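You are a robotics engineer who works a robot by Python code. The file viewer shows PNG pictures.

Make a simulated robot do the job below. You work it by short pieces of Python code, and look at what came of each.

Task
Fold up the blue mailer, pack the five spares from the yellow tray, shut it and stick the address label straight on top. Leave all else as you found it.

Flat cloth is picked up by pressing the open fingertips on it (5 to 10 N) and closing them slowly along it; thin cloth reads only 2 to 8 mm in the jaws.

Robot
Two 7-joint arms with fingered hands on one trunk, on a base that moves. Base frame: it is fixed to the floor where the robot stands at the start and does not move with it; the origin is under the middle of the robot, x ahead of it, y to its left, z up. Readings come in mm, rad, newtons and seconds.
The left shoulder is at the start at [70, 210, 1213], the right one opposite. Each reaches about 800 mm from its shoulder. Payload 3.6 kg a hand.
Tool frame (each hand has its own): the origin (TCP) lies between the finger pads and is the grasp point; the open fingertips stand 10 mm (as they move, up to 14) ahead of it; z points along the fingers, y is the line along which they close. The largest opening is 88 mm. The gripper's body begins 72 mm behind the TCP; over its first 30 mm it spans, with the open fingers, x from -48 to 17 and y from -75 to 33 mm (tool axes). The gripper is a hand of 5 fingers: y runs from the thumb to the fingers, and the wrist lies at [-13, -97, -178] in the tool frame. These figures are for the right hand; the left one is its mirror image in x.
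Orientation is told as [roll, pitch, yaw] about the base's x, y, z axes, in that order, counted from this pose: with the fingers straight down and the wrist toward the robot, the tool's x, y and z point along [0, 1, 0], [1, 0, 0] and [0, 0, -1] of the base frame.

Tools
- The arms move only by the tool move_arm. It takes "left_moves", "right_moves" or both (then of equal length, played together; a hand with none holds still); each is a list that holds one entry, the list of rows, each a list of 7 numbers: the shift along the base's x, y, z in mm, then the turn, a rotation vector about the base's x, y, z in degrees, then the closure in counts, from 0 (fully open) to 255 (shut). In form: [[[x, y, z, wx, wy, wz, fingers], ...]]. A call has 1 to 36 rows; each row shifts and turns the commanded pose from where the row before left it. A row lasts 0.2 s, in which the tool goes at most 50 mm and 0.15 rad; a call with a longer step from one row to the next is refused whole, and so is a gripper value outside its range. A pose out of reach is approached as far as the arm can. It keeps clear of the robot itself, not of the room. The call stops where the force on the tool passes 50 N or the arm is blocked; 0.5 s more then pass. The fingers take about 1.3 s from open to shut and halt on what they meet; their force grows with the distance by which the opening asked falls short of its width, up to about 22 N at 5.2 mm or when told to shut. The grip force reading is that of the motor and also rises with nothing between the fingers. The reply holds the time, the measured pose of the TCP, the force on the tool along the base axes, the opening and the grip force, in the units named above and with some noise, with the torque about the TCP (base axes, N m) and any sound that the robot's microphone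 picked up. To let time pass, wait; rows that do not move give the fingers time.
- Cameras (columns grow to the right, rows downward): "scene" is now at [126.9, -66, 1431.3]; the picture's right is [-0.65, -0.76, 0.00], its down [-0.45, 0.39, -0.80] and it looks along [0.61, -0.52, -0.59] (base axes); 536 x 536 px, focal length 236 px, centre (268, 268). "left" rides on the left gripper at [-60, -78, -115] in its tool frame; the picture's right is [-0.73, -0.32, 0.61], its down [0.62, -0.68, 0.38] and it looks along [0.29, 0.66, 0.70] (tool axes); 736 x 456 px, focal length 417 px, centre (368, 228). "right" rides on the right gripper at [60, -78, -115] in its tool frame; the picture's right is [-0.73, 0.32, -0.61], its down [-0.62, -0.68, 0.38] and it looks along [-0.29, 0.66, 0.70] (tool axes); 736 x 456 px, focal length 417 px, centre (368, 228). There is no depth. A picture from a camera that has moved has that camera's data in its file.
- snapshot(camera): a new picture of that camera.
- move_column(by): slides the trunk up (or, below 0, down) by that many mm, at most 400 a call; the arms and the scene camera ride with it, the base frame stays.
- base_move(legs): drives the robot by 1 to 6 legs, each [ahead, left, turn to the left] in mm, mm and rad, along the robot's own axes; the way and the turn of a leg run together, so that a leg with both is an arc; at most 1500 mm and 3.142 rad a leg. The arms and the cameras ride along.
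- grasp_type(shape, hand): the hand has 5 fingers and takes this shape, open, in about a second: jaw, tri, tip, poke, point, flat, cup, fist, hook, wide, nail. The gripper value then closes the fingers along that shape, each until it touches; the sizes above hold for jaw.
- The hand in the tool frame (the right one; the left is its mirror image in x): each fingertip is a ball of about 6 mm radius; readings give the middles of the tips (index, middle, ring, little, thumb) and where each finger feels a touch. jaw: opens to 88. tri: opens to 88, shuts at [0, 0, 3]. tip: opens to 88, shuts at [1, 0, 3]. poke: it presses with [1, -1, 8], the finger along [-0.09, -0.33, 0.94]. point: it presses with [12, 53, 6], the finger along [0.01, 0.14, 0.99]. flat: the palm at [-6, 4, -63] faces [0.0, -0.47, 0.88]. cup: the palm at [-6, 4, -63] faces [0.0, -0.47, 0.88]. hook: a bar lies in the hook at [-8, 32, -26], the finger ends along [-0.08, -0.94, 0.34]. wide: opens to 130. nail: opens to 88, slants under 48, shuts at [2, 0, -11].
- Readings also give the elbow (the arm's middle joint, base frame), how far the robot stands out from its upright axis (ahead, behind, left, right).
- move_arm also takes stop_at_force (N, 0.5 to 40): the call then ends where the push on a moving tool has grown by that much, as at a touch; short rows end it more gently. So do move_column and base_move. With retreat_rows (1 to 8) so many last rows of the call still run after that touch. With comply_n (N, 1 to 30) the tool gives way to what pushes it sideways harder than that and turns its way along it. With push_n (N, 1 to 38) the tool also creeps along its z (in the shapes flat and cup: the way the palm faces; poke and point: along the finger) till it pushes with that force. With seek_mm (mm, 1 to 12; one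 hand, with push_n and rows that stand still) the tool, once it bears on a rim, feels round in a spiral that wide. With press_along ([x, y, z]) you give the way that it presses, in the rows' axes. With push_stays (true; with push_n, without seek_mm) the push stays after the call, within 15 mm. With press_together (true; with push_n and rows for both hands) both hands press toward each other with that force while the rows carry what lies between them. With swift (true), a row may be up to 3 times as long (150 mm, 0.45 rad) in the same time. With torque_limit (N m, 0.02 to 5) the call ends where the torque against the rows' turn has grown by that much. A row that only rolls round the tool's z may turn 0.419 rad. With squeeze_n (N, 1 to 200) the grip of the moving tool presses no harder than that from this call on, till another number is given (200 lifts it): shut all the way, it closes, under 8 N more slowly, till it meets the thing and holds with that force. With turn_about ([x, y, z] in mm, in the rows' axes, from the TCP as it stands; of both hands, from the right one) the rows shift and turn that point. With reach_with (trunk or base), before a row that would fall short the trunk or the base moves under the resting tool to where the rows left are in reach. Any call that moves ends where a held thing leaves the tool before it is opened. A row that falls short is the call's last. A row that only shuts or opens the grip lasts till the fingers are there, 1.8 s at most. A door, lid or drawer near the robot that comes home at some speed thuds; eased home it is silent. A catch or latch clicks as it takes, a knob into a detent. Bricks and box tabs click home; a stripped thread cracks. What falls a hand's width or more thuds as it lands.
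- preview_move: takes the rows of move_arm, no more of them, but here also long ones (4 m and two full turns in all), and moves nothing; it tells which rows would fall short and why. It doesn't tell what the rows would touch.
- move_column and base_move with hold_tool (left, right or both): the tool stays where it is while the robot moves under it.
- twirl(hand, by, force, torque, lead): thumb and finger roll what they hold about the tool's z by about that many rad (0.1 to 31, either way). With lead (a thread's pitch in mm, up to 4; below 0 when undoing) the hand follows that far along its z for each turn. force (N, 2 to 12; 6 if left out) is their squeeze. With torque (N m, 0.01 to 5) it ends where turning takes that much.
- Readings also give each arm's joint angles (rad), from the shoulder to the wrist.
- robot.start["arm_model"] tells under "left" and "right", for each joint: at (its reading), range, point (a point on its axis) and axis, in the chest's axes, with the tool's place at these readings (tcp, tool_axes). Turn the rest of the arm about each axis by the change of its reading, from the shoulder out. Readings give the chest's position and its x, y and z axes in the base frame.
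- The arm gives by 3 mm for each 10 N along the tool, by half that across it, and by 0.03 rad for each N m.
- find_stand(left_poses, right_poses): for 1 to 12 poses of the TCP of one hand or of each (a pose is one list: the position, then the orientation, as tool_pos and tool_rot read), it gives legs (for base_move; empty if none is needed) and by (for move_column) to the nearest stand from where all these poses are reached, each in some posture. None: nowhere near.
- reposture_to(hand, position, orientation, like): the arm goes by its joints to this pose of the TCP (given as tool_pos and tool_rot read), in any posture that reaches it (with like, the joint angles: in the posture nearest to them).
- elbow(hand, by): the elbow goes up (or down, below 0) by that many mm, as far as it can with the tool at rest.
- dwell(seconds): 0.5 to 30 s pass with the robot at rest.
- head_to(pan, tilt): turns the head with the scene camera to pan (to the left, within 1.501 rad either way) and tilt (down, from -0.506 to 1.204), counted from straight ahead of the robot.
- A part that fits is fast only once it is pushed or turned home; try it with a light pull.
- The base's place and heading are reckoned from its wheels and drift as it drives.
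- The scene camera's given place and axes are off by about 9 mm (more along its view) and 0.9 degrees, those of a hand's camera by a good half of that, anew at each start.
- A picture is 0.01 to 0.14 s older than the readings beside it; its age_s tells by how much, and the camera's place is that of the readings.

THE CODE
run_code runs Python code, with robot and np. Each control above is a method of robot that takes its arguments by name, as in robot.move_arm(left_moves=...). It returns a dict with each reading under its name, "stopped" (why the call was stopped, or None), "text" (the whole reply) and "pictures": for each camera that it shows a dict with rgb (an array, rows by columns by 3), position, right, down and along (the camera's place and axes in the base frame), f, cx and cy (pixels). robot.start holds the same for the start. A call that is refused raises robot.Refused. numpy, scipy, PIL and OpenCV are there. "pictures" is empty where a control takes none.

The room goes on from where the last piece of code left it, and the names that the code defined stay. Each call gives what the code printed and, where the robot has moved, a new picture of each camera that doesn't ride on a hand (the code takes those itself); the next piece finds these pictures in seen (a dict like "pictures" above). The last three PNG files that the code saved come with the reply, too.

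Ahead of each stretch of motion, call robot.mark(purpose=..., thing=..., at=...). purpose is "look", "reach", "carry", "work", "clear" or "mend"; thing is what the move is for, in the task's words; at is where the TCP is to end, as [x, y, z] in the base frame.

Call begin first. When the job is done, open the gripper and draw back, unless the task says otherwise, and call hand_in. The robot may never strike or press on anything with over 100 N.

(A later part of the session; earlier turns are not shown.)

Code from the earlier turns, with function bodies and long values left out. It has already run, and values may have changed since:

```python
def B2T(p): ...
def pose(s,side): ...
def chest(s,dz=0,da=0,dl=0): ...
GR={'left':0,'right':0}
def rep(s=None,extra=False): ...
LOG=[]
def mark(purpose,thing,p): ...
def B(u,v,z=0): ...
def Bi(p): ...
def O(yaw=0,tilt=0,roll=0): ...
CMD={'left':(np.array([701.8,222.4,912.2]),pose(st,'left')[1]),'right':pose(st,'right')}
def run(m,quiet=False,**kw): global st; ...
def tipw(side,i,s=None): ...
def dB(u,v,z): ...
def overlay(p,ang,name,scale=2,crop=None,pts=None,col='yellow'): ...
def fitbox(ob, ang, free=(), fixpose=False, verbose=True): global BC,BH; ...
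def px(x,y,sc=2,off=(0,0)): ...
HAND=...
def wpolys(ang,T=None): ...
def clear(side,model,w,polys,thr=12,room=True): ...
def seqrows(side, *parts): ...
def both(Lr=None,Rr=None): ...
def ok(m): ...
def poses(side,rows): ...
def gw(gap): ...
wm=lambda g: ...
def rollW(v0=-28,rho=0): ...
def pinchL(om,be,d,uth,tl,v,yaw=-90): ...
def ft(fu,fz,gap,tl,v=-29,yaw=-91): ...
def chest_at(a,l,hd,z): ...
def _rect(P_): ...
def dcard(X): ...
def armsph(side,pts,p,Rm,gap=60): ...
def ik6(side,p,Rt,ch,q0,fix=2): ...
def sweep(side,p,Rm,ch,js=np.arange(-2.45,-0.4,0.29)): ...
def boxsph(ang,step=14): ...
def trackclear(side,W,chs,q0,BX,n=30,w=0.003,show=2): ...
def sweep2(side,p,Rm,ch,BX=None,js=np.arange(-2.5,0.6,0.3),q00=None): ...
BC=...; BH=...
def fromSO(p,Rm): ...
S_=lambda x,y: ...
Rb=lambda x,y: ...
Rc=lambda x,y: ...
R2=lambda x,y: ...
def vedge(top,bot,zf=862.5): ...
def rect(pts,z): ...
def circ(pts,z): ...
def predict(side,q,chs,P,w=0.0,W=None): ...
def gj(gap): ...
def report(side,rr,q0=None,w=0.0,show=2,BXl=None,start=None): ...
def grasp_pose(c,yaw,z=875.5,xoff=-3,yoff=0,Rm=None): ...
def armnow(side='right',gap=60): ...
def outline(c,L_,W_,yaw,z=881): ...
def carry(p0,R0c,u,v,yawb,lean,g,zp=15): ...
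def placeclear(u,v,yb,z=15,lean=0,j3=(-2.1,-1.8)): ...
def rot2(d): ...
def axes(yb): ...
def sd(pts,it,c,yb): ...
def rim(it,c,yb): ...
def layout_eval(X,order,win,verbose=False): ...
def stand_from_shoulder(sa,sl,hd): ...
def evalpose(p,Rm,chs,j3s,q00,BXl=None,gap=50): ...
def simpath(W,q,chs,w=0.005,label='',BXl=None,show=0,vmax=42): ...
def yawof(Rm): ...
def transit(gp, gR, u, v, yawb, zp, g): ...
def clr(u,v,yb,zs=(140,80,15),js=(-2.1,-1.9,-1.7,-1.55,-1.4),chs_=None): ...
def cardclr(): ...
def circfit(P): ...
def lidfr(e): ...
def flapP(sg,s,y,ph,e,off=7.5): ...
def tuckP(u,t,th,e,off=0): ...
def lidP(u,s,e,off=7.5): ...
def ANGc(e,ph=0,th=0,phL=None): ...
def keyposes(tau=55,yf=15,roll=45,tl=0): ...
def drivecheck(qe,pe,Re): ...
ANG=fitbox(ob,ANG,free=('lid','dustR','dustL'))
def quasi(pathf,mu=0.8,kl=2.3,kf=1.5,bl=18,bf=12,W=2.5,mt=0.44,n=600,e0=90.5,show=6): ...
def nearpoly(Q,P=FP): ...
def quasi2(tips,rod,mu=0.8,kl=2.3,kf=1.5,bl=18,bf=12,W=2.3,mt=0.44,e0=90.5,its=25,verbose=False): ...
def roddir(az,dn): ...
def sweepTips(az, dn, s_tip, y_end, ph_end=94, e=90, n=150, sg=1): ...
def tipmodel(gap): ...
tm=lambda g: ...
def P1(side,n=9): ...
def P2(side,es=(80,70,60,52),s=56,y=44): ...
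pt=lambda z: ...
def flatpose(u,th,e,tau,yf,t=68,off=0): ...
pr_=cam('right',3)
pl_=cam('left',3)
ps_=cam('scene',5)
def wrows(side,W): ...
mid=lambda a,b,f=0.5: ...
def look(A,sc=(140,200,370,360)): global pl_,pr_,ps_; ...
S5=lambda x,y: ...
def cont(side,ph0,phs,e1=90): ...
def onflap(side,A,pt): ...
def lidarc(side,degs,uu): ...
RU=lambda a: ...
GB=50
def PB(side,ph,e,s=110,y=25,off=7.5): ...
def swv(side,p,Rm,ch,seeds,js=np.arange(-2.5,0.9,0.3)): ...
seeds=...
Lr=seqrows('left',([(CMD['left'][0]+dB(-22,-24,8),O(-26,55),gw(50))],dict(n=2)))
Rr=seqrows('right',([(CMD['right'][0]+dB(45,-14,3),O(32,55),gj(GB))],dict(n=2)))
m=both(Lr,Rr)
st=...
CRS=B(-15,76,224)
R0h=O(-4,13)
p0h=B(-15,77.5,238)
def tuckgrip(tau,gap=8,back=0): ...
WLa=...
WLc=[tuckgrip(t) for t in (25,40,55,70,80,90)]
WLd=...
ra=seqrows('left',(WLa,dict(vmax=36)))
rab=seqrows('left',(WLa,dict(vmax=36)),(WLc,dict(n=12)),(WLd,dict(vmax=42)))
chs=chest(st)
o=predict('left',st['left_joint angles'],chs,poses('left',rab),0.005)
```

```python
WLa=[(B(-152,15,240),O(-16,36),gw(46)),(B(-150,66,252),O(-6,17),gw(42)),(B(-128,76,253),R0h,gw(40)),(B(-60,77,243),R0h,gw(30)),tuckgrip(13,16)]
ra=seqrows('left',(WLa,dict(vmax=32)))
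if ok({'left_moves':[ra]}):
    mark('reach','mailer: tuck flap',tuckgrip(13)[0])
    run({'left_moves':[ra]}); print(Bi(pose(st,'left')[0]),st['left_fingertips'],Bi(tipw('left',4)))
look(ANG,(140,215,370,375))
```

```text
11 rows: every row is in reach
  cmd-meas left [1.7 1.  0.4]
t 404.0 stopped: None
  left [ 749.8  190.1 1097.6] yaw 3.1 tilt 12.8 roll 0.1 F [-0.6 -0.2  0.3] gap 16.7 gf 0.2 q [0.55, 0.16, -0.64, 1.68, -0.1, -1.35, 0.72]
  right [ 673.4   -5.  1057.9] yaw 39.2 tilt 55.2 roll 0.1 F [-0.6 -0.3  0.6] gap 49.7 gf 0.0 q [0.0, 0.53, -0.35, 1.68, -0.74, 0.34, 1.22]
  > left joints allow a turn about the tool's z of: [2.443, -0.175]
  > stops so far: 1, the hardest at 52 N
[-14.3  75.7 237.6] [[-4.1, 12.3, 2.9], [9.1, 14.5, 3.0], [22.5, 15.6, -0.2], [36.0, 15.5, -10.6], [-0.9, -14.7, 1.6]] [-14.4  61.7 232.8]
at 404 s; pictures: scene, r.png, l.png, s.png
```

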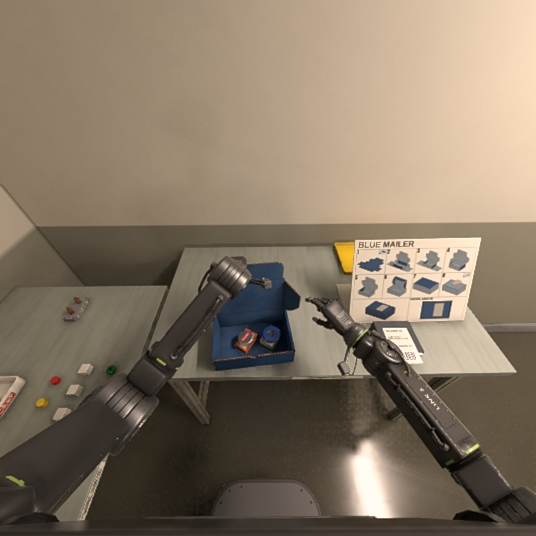

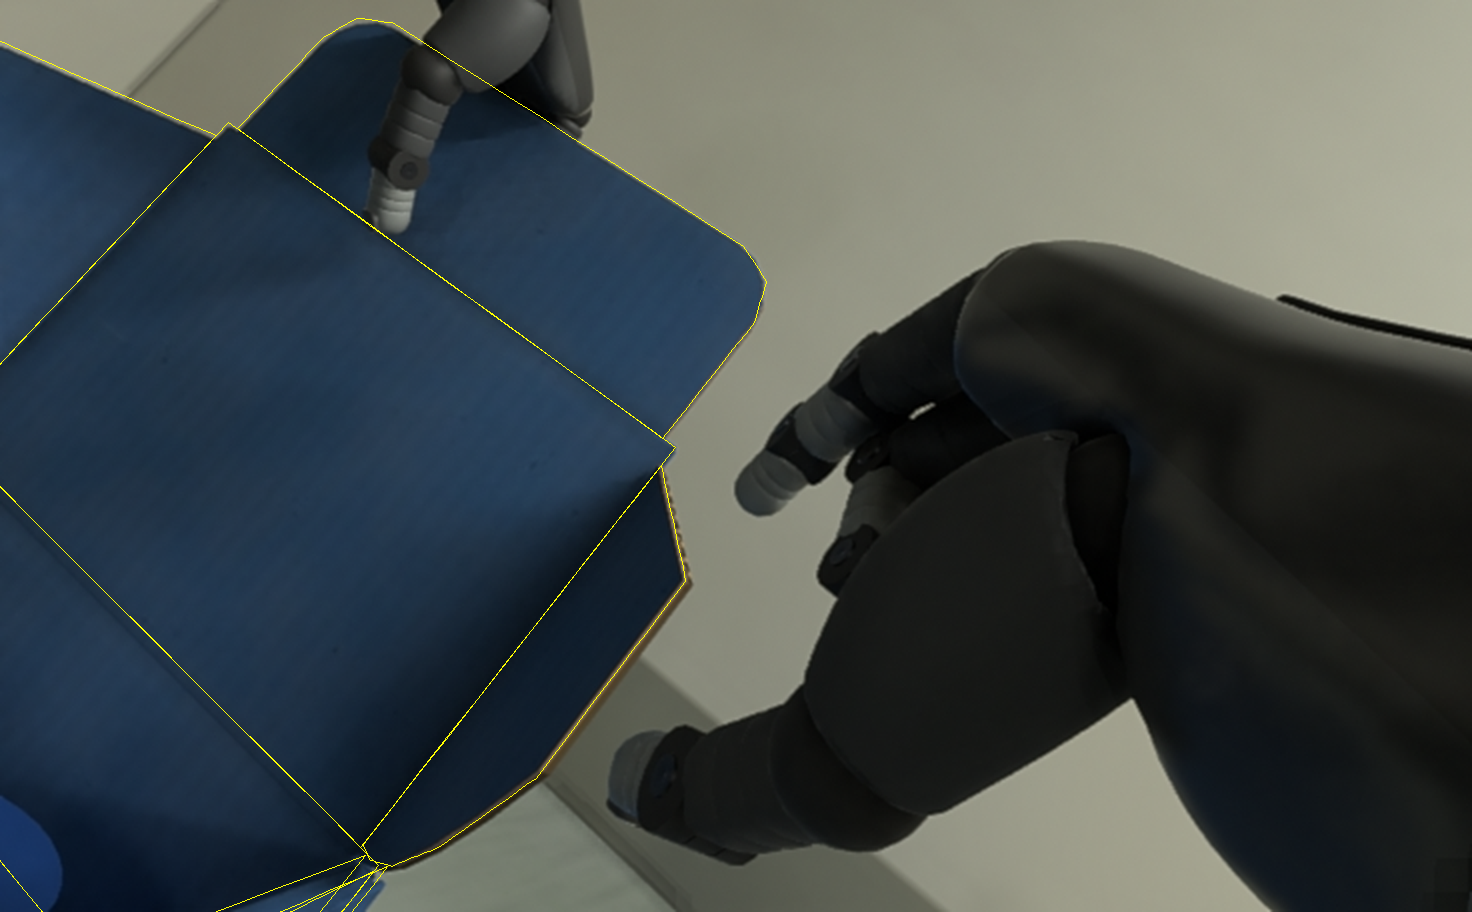

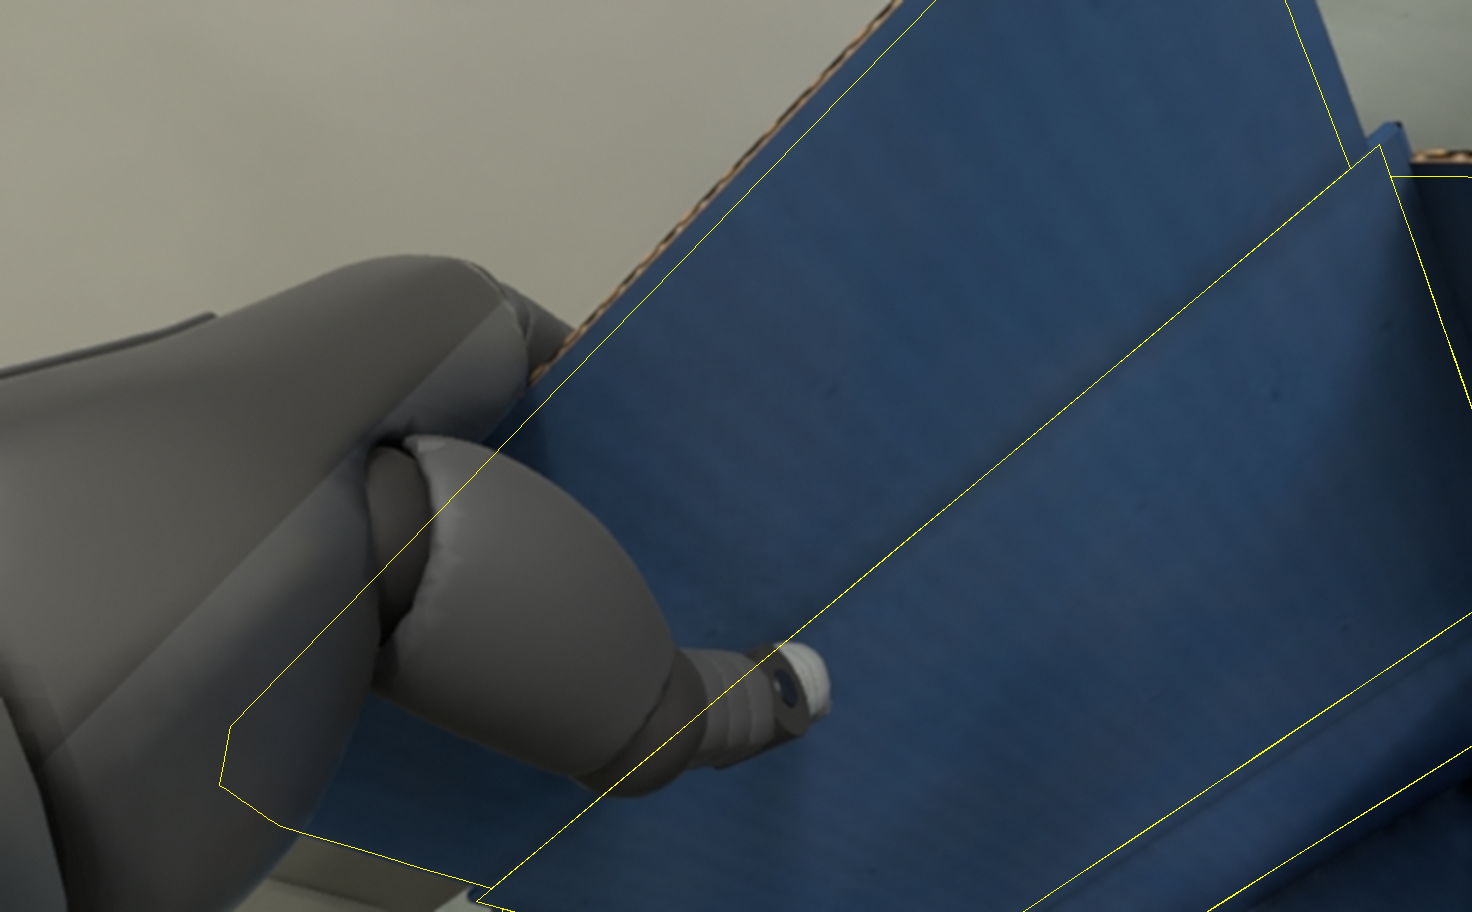

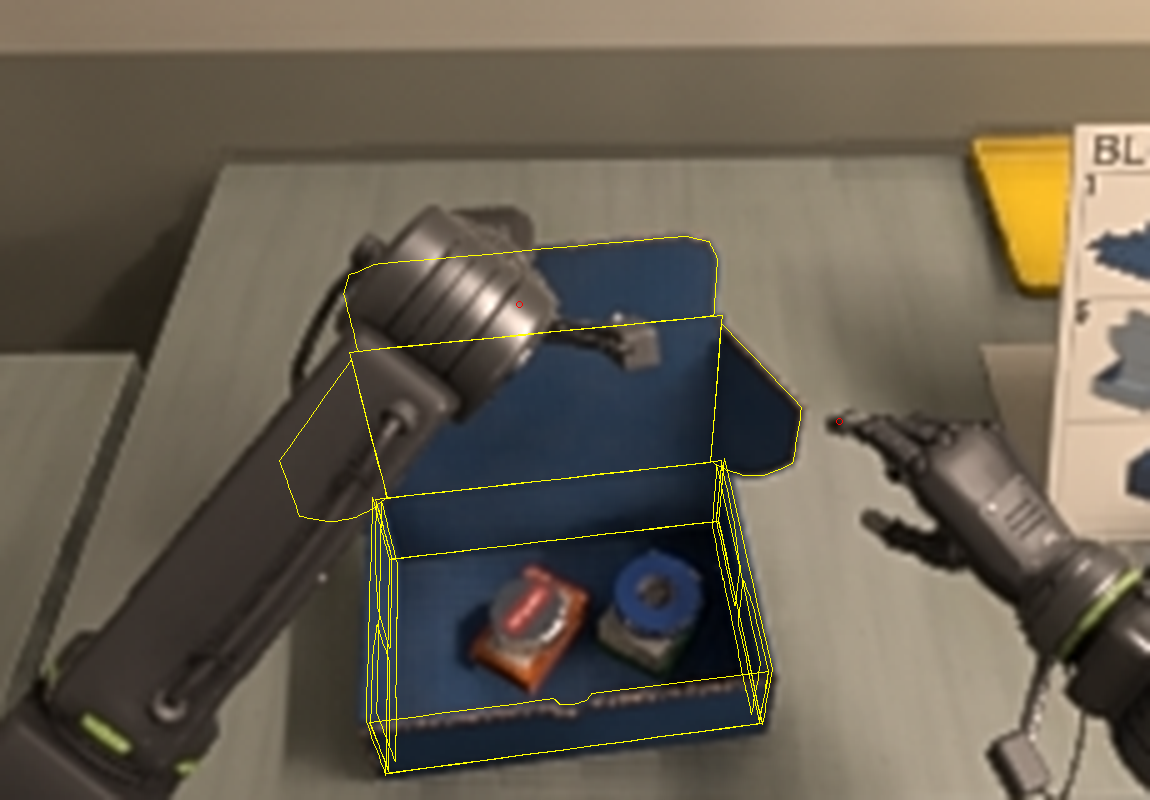

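```python
CMD['left']=(pose(st,'left')[0],CMD['left'][1])
Lr=wrows('left',[tuckgrip(t,g) for t,g in ((15,7),(20,6),(26,6),(33,6),(40,6),(46,6))])
m={'left_moves':[Lr+[[0]*6+[Lr[-1][6]]]*2]}
if ok(m):
    mark('work','mailer: tuck flap',tuckgrip(90)[0])
    run(m,stop_at_force=10); print(Bi(pose(st,'left')[0]),st['left_wrist_torque'])
look(ANGc(90,52,30),(140,215,370,375))
```

```text
8 rows: every row is in reach
  cmd-meas left [-2.6  0.9  1.1]
t 407.1 stopped: None
  left [ 746.3  189.1 1095.5] yaw 1.5 tilt 45.2 roll 3.4 F [-1.  -0.3  0.3] gap 7.3 gf 6.5 q [0.32, 0.23, -0.76, 1.72, -0.84, -0.93, 1.15]
  right [ 673.7   -4.9 1057.9] yaw 39.2 tilt 55.2 roll 0.1 F [-0.6  0.5  0.4] gap 49.7 gf 0.1 q [0.0, 0.53, -0.35, 1.68, -0.74, 0.34, 1.22]
  > left_mean force: [-0.21, -0.17, 0.07]
  > left_touch: [[-9.0, 18.5, -52.0], -, -, [41.2, 14.2, -53.1], [0.4, -4.2, 3.4]]
  > right_mean force: [-0.07, 0.12, 0.1]
  > left joints allow a turn about the tool's z of: [4.712, -0.698]
  > stops so far: 1, the hardest at 52 N
[-13.8  72.1 235.5] [0.1, 0.26, -0.06]
at 407 s; pictures: scene, r.png, l.png, s.png
```

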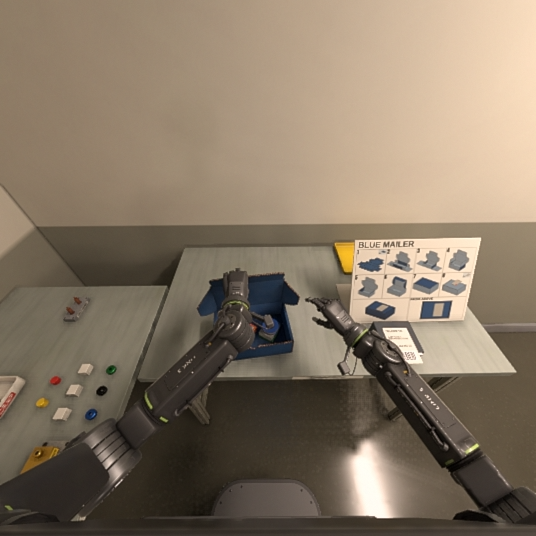

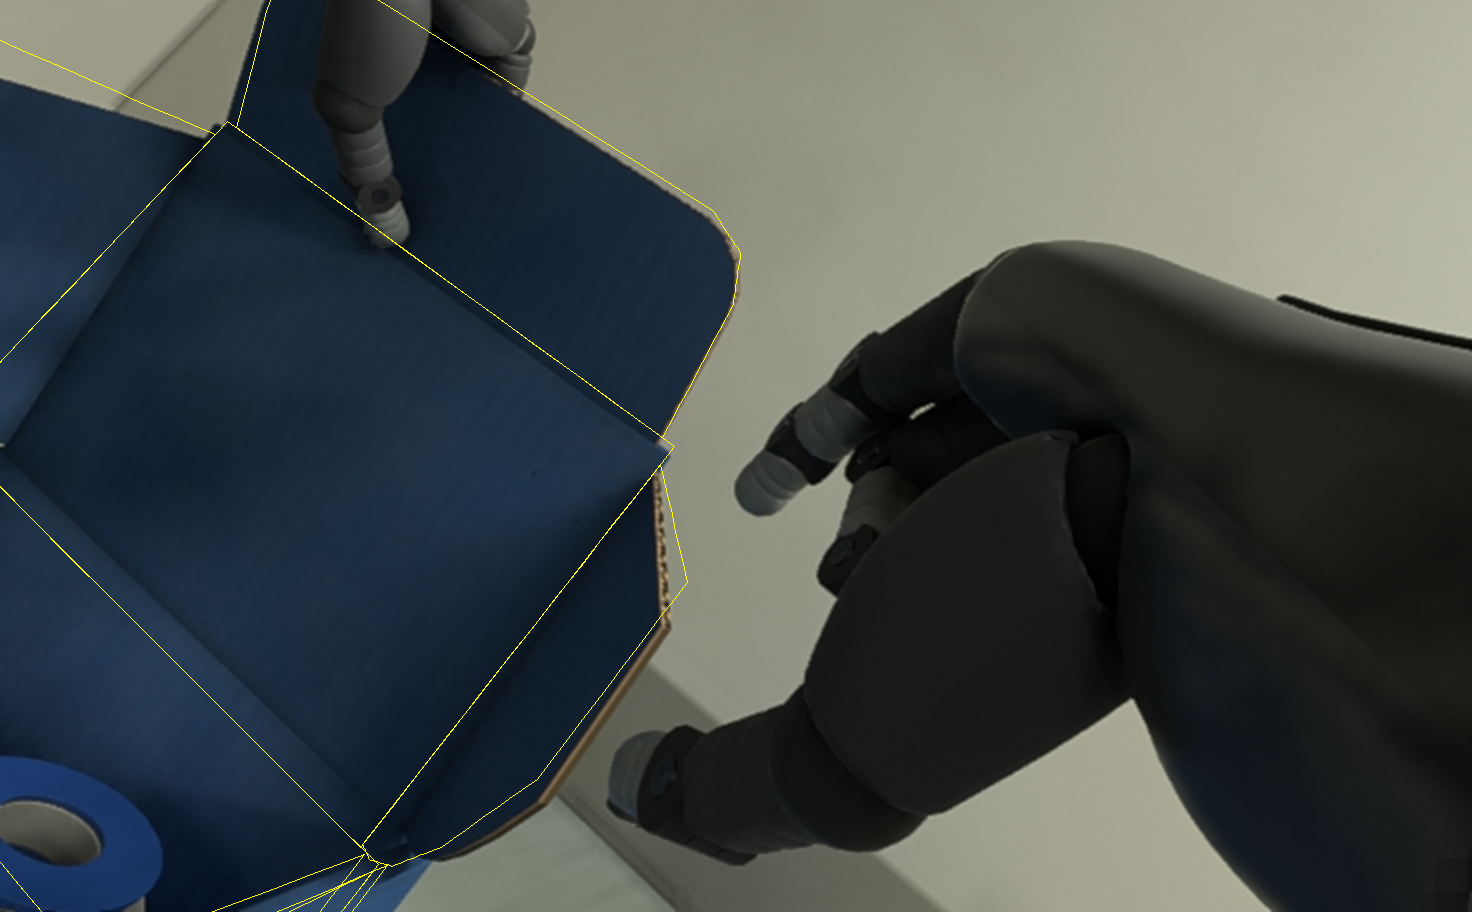

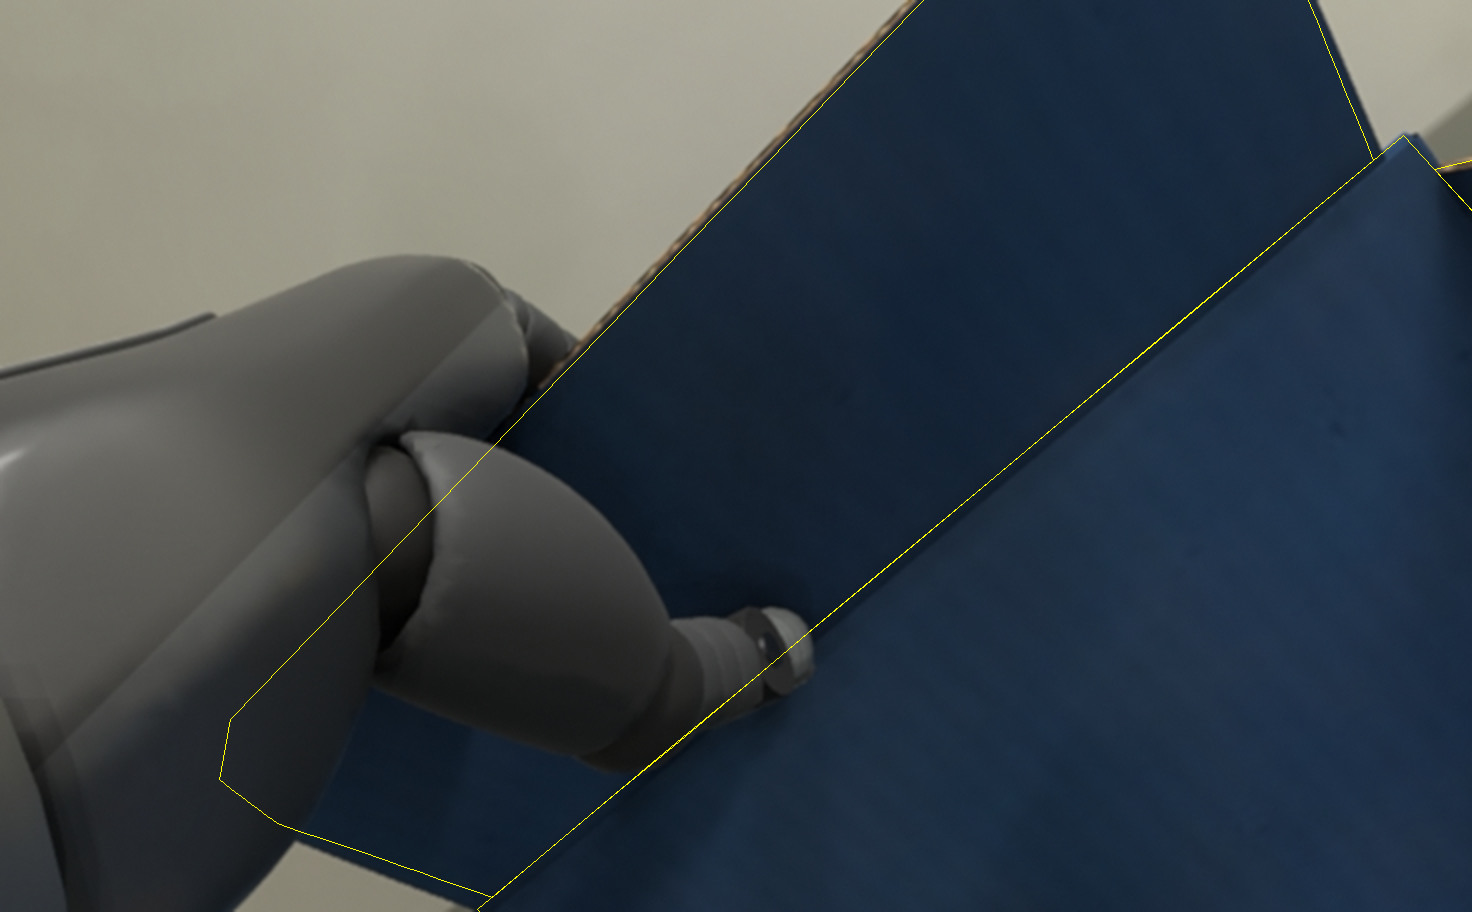

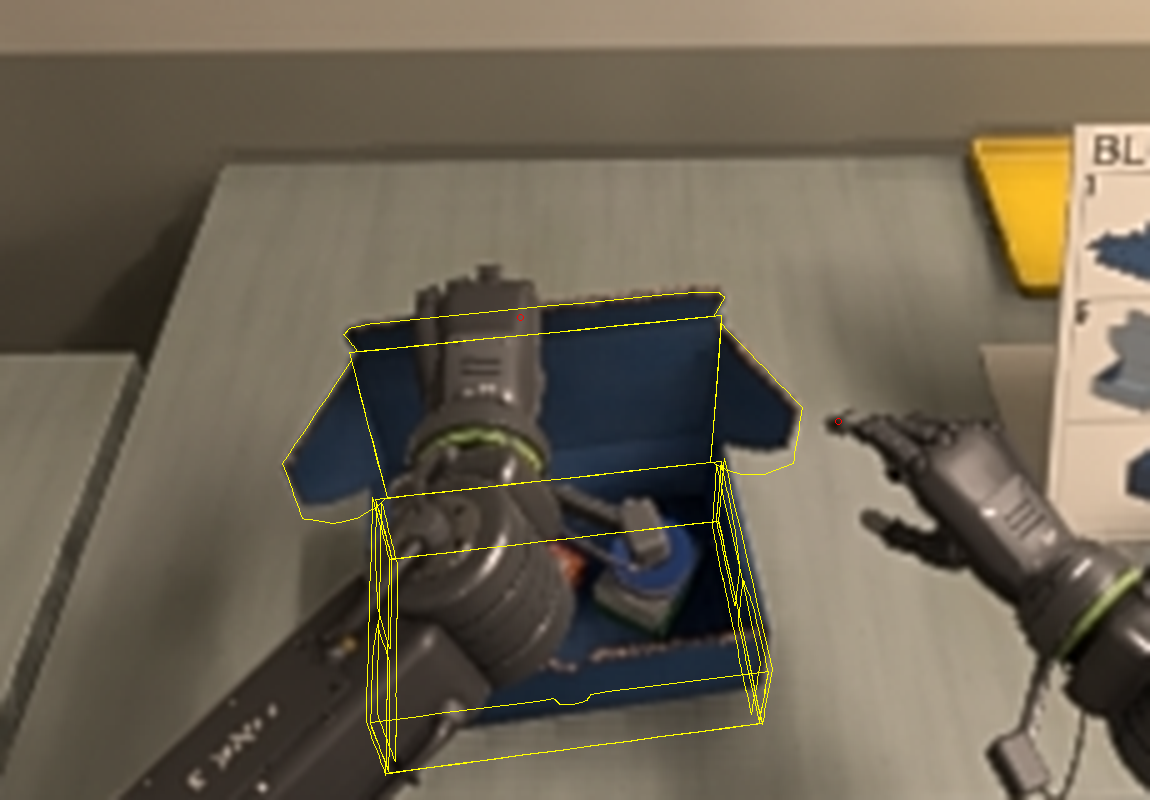

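```python
oS=(140,215)
ob=[(ps_,('front',1),S5(760,688)),(ps_,('front',5),S5(563,664)),(ps_,('dustL',5),S5(290,462)),(ps_,('dustR',5),S5(796,410)),(ps_,('dustL',4),S5(310,503)),(ps_,('dustR',4),S5(787,447)),
    (pr_,('lid',2),px(669,453)),(pr_,('lid',3),px(216,125)),(pr_,('dustR',5),px(668,627)),(pr_,('dustR',4),px(543,803)),(pr_,('dustR',0),px(408,840)),(pr_,('dustL',0),px(5,445)),(pr_,('tuck',2),px(731,308)),(pr_,('tuck',4),px(705,213)),
    (pl_,('lid',2),px(1410,133)),(pl_,('tuck',1),px(1382,155))]
BC_old,BH_old=BC.copy(),BH
A=fitbox(ob,ANGc(78,52,18),free=('lid','dustR','dustL','tuck')); e_now=180-A['back']-A['lid']; print(e_now)
overlay(pr_,A,'r.png',2); overlay(ps_,A,'s.png',5,(140,215,370,375))
print('torque T',B2T(st['left_wrist_torque']), 'crease',Bi(CRS))
```

```text
BC [700.5 168.4 860. ] BH 7.5 {'front': 89.0, 'back': 90.2, 'earBR': 90, 'earFR': 90, 'outR': 90, 'inR': 180, 'lid': 9.0, 'earBL': 90, 'earFL': 90, 'outL': 90, 'inL': 180, 'dustR': 51.7, 'dustL': 51.9, 'tuck': 23.7} res [-2.7 -0.4  3.5  0.8 -0.5  1.3  1.6 -0.7 -0.6  1.5  0.5  1.8  2.2  0.2  4.9  0.5  1.8 -3.6 -1.7  1.1 -1.1 -4.5  0.4 -0.8 -1.2  2.4  0.6  2.2  1.1  4.6  0.3
  5.9]
80.8
torque T [-0.   0.3 -0.1] crease [-15.7  52.  224. ]
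at 407 s; pictures: r.png, s.png
```

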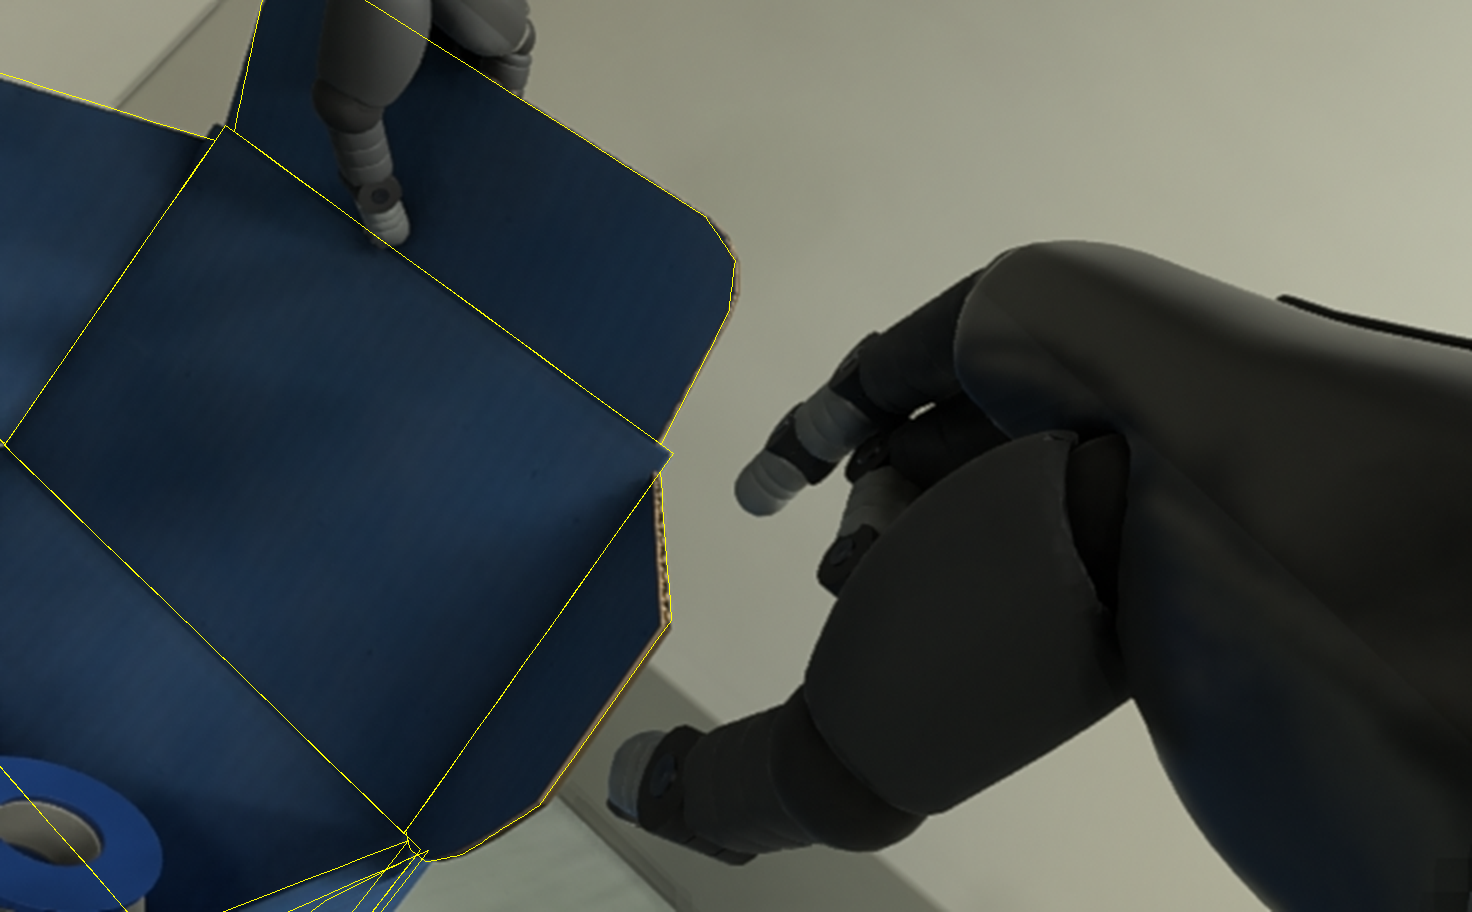

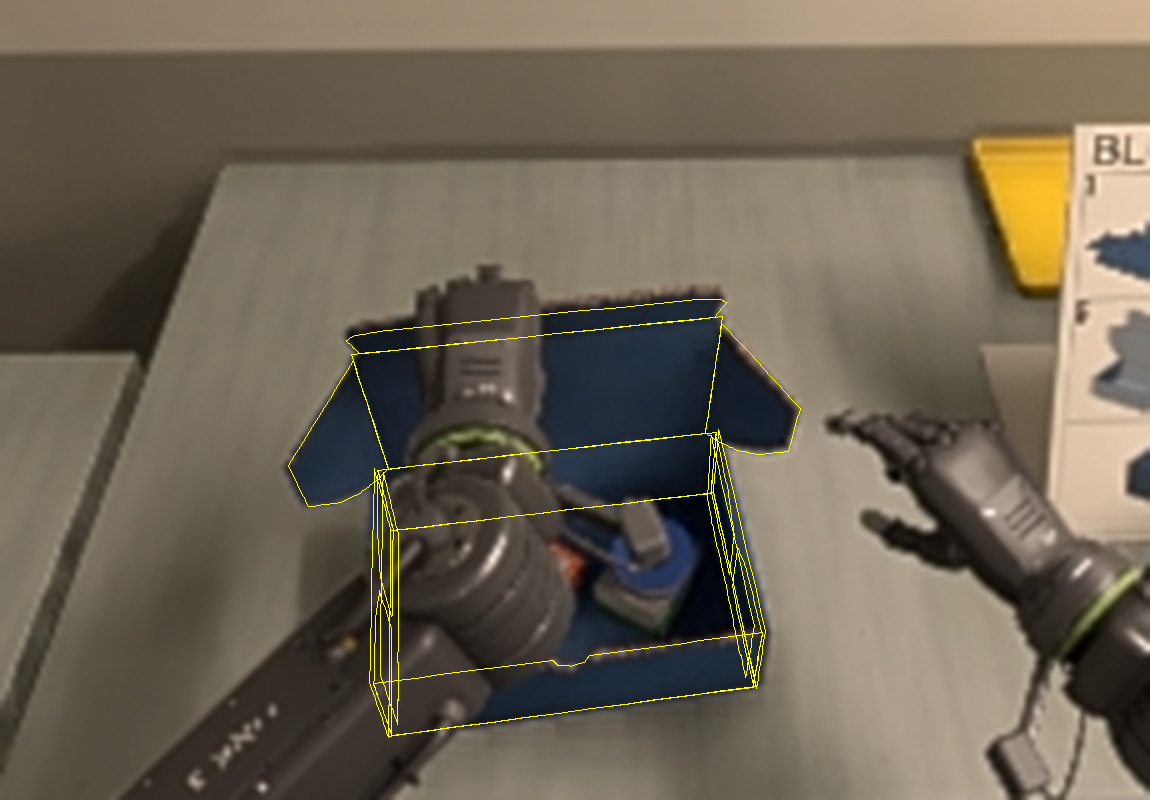

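```python
import inspect
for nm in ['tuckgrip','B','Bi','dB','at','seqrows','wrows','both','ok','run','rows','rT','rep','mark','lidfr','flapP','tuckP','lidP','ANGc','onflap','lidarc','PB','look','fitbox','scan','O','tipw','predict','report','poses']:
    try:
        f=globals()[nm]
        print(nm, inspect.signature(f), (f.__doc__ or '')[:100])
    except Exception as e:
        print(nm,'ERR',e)
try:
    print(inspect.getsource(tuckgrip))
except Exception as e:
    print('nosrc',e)
print(BC,BH,A,ANG)
print(CMD.keys(), GR)
look(A,(140,215,370,375))
```

```text
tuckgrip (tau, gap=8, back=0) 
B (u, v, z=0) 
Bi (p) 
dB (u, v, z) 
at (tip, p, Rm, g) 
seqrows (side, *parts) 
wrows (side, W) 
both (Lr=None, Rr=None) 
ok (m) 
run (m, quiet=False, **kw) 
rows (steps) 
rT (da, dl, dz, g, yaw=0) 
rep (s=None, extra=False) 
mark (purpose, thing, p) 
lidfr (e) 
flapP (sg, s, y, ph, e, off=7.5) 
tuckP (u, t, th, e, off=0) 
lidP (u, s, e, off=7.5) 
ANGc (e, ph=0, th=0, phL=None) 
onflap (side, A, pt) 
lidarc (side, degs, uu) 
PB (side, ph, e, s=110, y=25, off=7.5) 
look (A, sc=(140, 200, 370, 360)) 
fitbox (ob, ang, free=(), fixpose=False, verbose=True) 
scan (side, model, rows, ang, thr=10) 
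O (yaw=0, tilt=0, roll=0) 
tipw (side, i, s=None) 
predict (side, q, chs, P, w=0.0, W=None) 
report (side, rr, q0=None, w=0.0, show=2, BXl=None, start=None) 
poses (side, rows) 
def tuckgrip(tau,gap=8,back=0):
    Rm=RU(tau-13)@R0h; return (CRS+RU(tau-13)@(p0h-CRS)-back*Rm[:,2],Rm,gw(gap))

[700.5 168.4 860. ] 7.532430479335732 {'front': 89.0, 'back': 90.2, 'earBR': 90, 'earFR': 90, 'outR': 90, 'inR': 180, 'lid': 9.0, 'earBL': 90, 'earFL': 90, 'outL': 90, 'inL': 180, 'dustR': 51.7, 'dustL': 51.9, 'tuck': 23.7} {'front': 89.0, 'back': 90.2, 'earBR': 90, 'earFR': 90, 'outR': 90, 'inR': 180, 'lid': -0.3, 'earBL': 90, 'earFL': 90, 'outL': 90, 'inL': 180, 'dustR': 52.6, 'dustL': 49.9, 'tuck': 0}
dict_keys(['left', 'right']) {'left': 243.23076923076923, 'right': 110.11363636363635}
at 407 s; pictures: r.png, l.png, s.png
```

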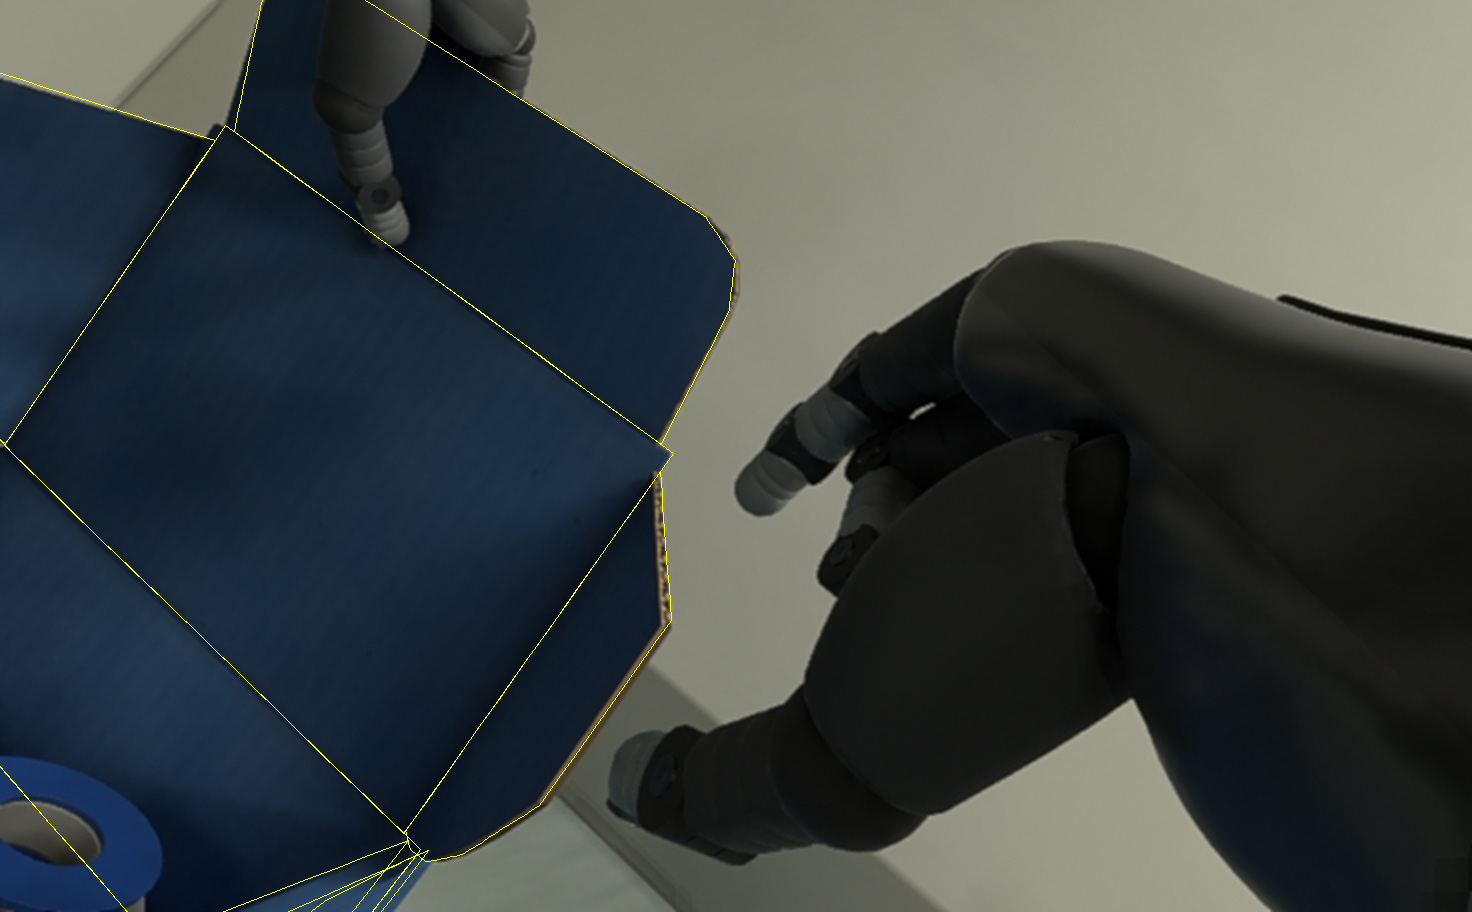

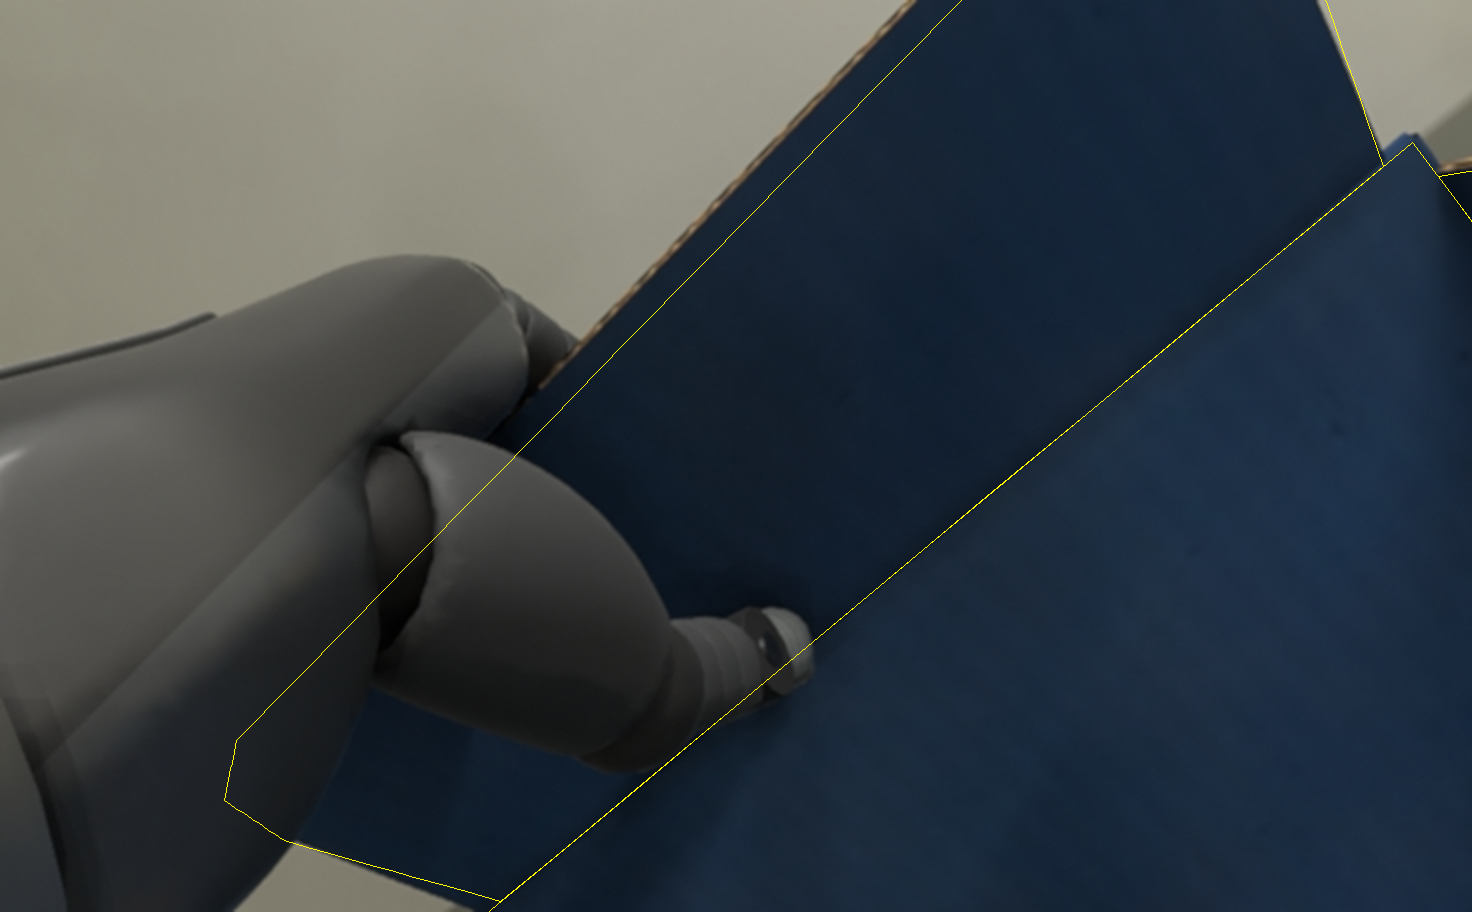

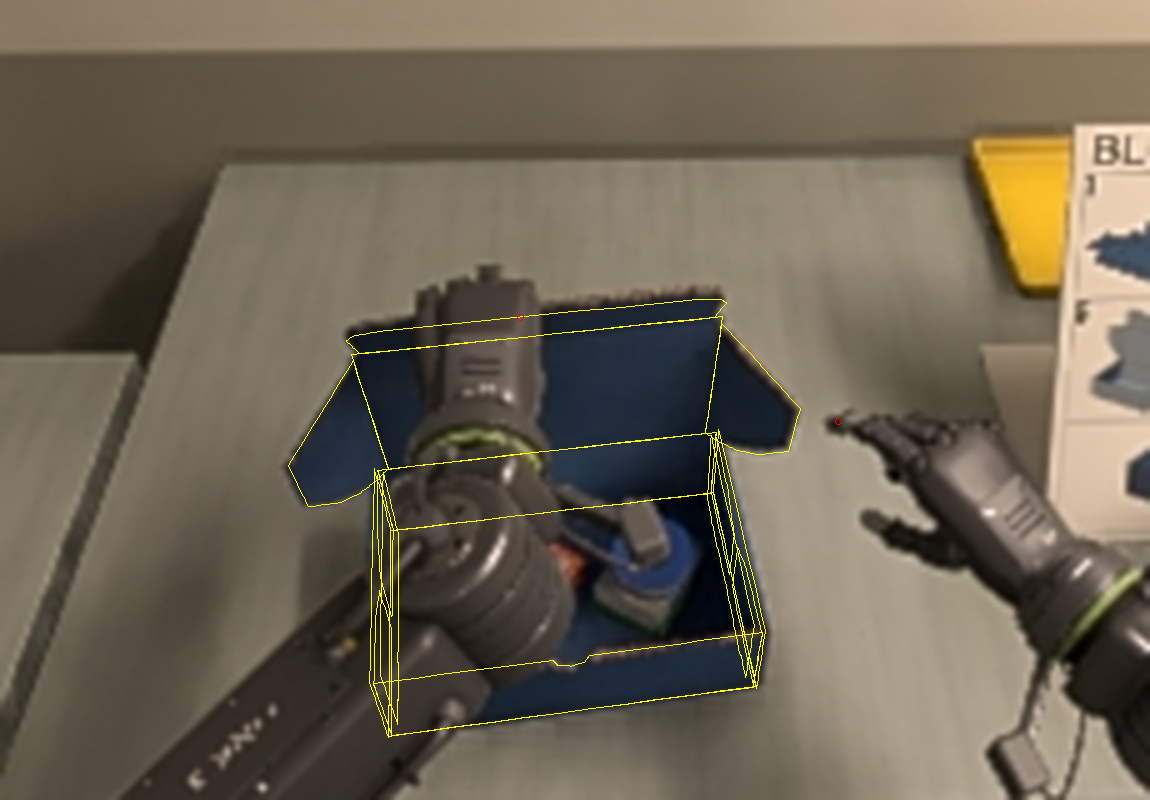

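```python
ANG.update(lid=9.0,dustR=51.7,dustL=51.9,back=90.2,tuck=24)
print(CMD['left'][0],pose(st,'left')[0],tuckgrip(46)[0])
W=[tuckgrip(t,6) for t in np.linspace(46,92,8)[1:]]
Lr=wrows('left',W); m=both(Lr); ok(m)
report('left',Lr,show=1)
Ab=dict(ANG); pol={k:v for k,v in wpolys(Ab).items() if k not in('tuck','lid')}
for i,w in enumerate(poses('left',Lr)):
    print(i,np.round(Bi(w[0])),clear('left',wm(w[2]),w,pol,25)[:4])
chs=chest(st); o=predict('left',st['left_joint angles'],chs,poses('left',Lr))
for q,pts,e in o[-3:]: print([np.round(Bi(p)).tolist() for p in pts[3:]])
print(HAND.keys()); print([(n,np.round(c).tolist(),r) for n,c,r in wm(243)])
```

```text
[ 743.6  190.  1096.6] [ 746.3  189.1 1095.5] [ 743.6  190.  1096.6]
7 rows: every row is in reach
0 [ 742.  190. 1096.] [ 0.3  0.2 -0.8  1.7 -1.1 -0.9  1.3] e0 m0.55 elb [ 327.  384. 1113.] card 356(36) lid-arm 73 hand 4(1) wall 430
1 [ 741.  190. 1095.] [ 0.3  0.2 -0.8  1.6 -1.3 -0.9  1.5] e0 m0.56 elb [ 323.  384. 1112.] card 351(36) lid-arm 80 hand 1(1) wall 432
2 [ 740.  189. 1094.] [ 0.3  0.2 -0.8  1.5 -1.5 -0.9  1.7] e0 m0.52 elb [ 325.  384. 1113.] card 346(36) lid-arm 87 hand -2(1) wall 434
3 [ 739.  189. 1092.] [ 0.3  0.2 -0.9  1.4 -1.7 -1.   1.9] e0 m0.45 elb [ 332.  383. 1115.] card 340(36) lid-arm 95 hand -3(7) wall 435
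4 [ 738.  189. 1091.] [ 0.4  0.2 -0.9  1.3 -1.8 -1.1  2. ] e0 m0.34 elb [ 341.  379. 1118.] card 334(36) lid-arm 75 hand 0(7) wall 437
5 [ 737.  189. 1090.] [ 0.4  0.2 -1.   1.2 -1.9 -1.2  2.2] e0 m0.22 elb [ 352.  369. 1122.] card 327(36) lid-arm 53 hand 0(6) wall 439
6 [ 737.  189. 1088.] [ 0.4  0.1 -1.   1.  -2.  -1.3  2.3] e0 m0.08 elb [ 365.  354. 1127.] card 321(36) lid-arm 31 hand 1(6) wall 440
min card, box-arm, box-hand, wall [322.  31.  -3. 431.]
0 [-16.  44. 236.] []
1 [-16.  43. 235.] []
2 [-16.  42. 234.] []
3 [-16.  41. 232.] []
4 [-16.  40. 231.] []
5 [-16.  39. 230.] []
6 [-16.  39. 228.] []
[[-255.0, -329.0, 258.0], [-194.0, -268.0, 213.0], [-38.0, -153.0, 172.0], [-35.0, -103.0, 196.0]]
[[-245.0, -319.0, 262.0], [-188.0, -260.0, 209.0], [-38.0, -145.0, 148.0], [-35.0, -99.0, 178.0]]
[[-228.0, -309.0, 267.0], [-178.0, -251.0, 206.0], [-38.0, -136.0, 126.0], [-35.0, -93.0, 161.0]]
dict_keys(['poke', 'nail44', 'nail0'])
[('tip1', [5.0, 9.0, 2.0], 6), ('dip1', [5.0, 17.0, -14.0], 7), ('pip1', [5.0, 28.0, -38.0], 8), ('tip2', [-9.0, 9.0, 3.0], 6), ('dip2', [-9.0, 17.0, -14.0], 7), ('pip2', [-9.0, 28.0, -37.0], 8), ('tip3', [-23.0, 9.0, 0.0], 6), ('dip3', [-23.0, 17.0, -17.0], 7), ('pip3', [-23.0, 28.0, -40.0], 8), ('tip4', [-36.0, 9.0, -13.0], 6), ('dip4', [-36.0, 17.0, -30.0], 7), ('pip4', [-36.0, 28.0, -53.0], 8), ('th', [0.0, -9.0, 2.0], 6), ('thIP', [0.0, -22.0, -19.0], 8), ('thMCP', [0.0, -33.0, -50.0], 12), ('thB', [0, -31, -78], 17), ('mcp1', [8, 22, -75], 12), ('mcp2', [-8, 22, -76], 12), ('mcp3', [-24, 20, -78], 12), ('mcp4', [-36, 16, -80], 12), ('palm', [-13, -10, -95], 26), ('palm2', [-13, -30, -105], 30), ('flange', [-13, -55, -123], 37), ('wrist', [-13, -97, -178], 52), ('cam', [60, -78, -115], 19), ('mount', [32, -80, -135], 12)]
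at 407 s; pictures: scene
```

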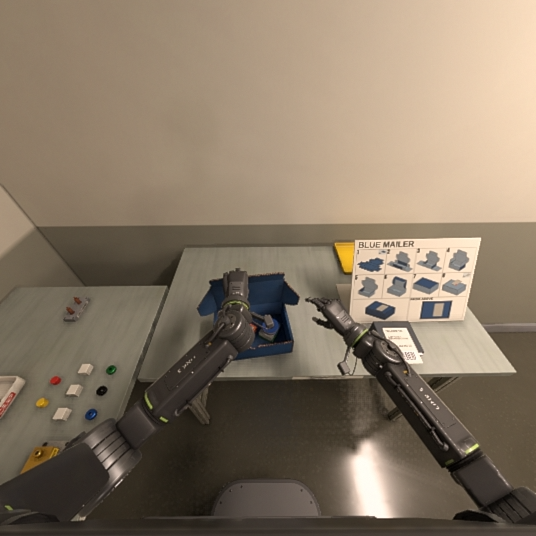

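```python
W=[tuckgrip(t,6) for t in np.linspace(46,91,8)[1:]]
Lr=wrows('left',W); m=both(Lr)
mark('work','tuck flap of the blue mailer',W[-1][0])
run(m)
print(st['left_touch'],st['left_wrist_torque'])
A2=dict(A); A2['tuck']=68
look(A2,(140,215,370,375))
```

```text
cmd-meas left [-1.   1.   0.9]
t 409.1 stopped: None
  left [ 737.7  188.  1087.5] yaw -89.7 tilt 85.8 roll 96.1 F [ 0.4  0.4 -0.6] gap 5.3 gf 2.4 q [0.42, 0.16, -1.02, 1.04, -2.01, -1.3, 2.27]
  right [ 673.6   -4.9 1057.9] yaw 39.2 tilt 55.2 roll 0.1 F [ 0.6 -0.7 -0.2] gap 49.7 gf 0.2 q [0.0, 0.53, -0.35, 1.68, -0.74, 0.34, 1.22]
  > left_touch: [[-8.7, 17.1, -51.8], -, -, [40.7, 14.5, -52.8], [-0.3, -3.8, 3.0]]
  > left joints allow a turn about the tool's z of: [1.222, -0.524]
  > stops so far: 1, the hardest at 52 N
[[-8.7, 17.1, -51.8], None, None, [40.7, 14.5, -52.8], [-0.3, -3.8, 3.0]] [0.07, 0.21, 0.06]
at 409 s; pictures: scene, r.png, l.png, s.png
```

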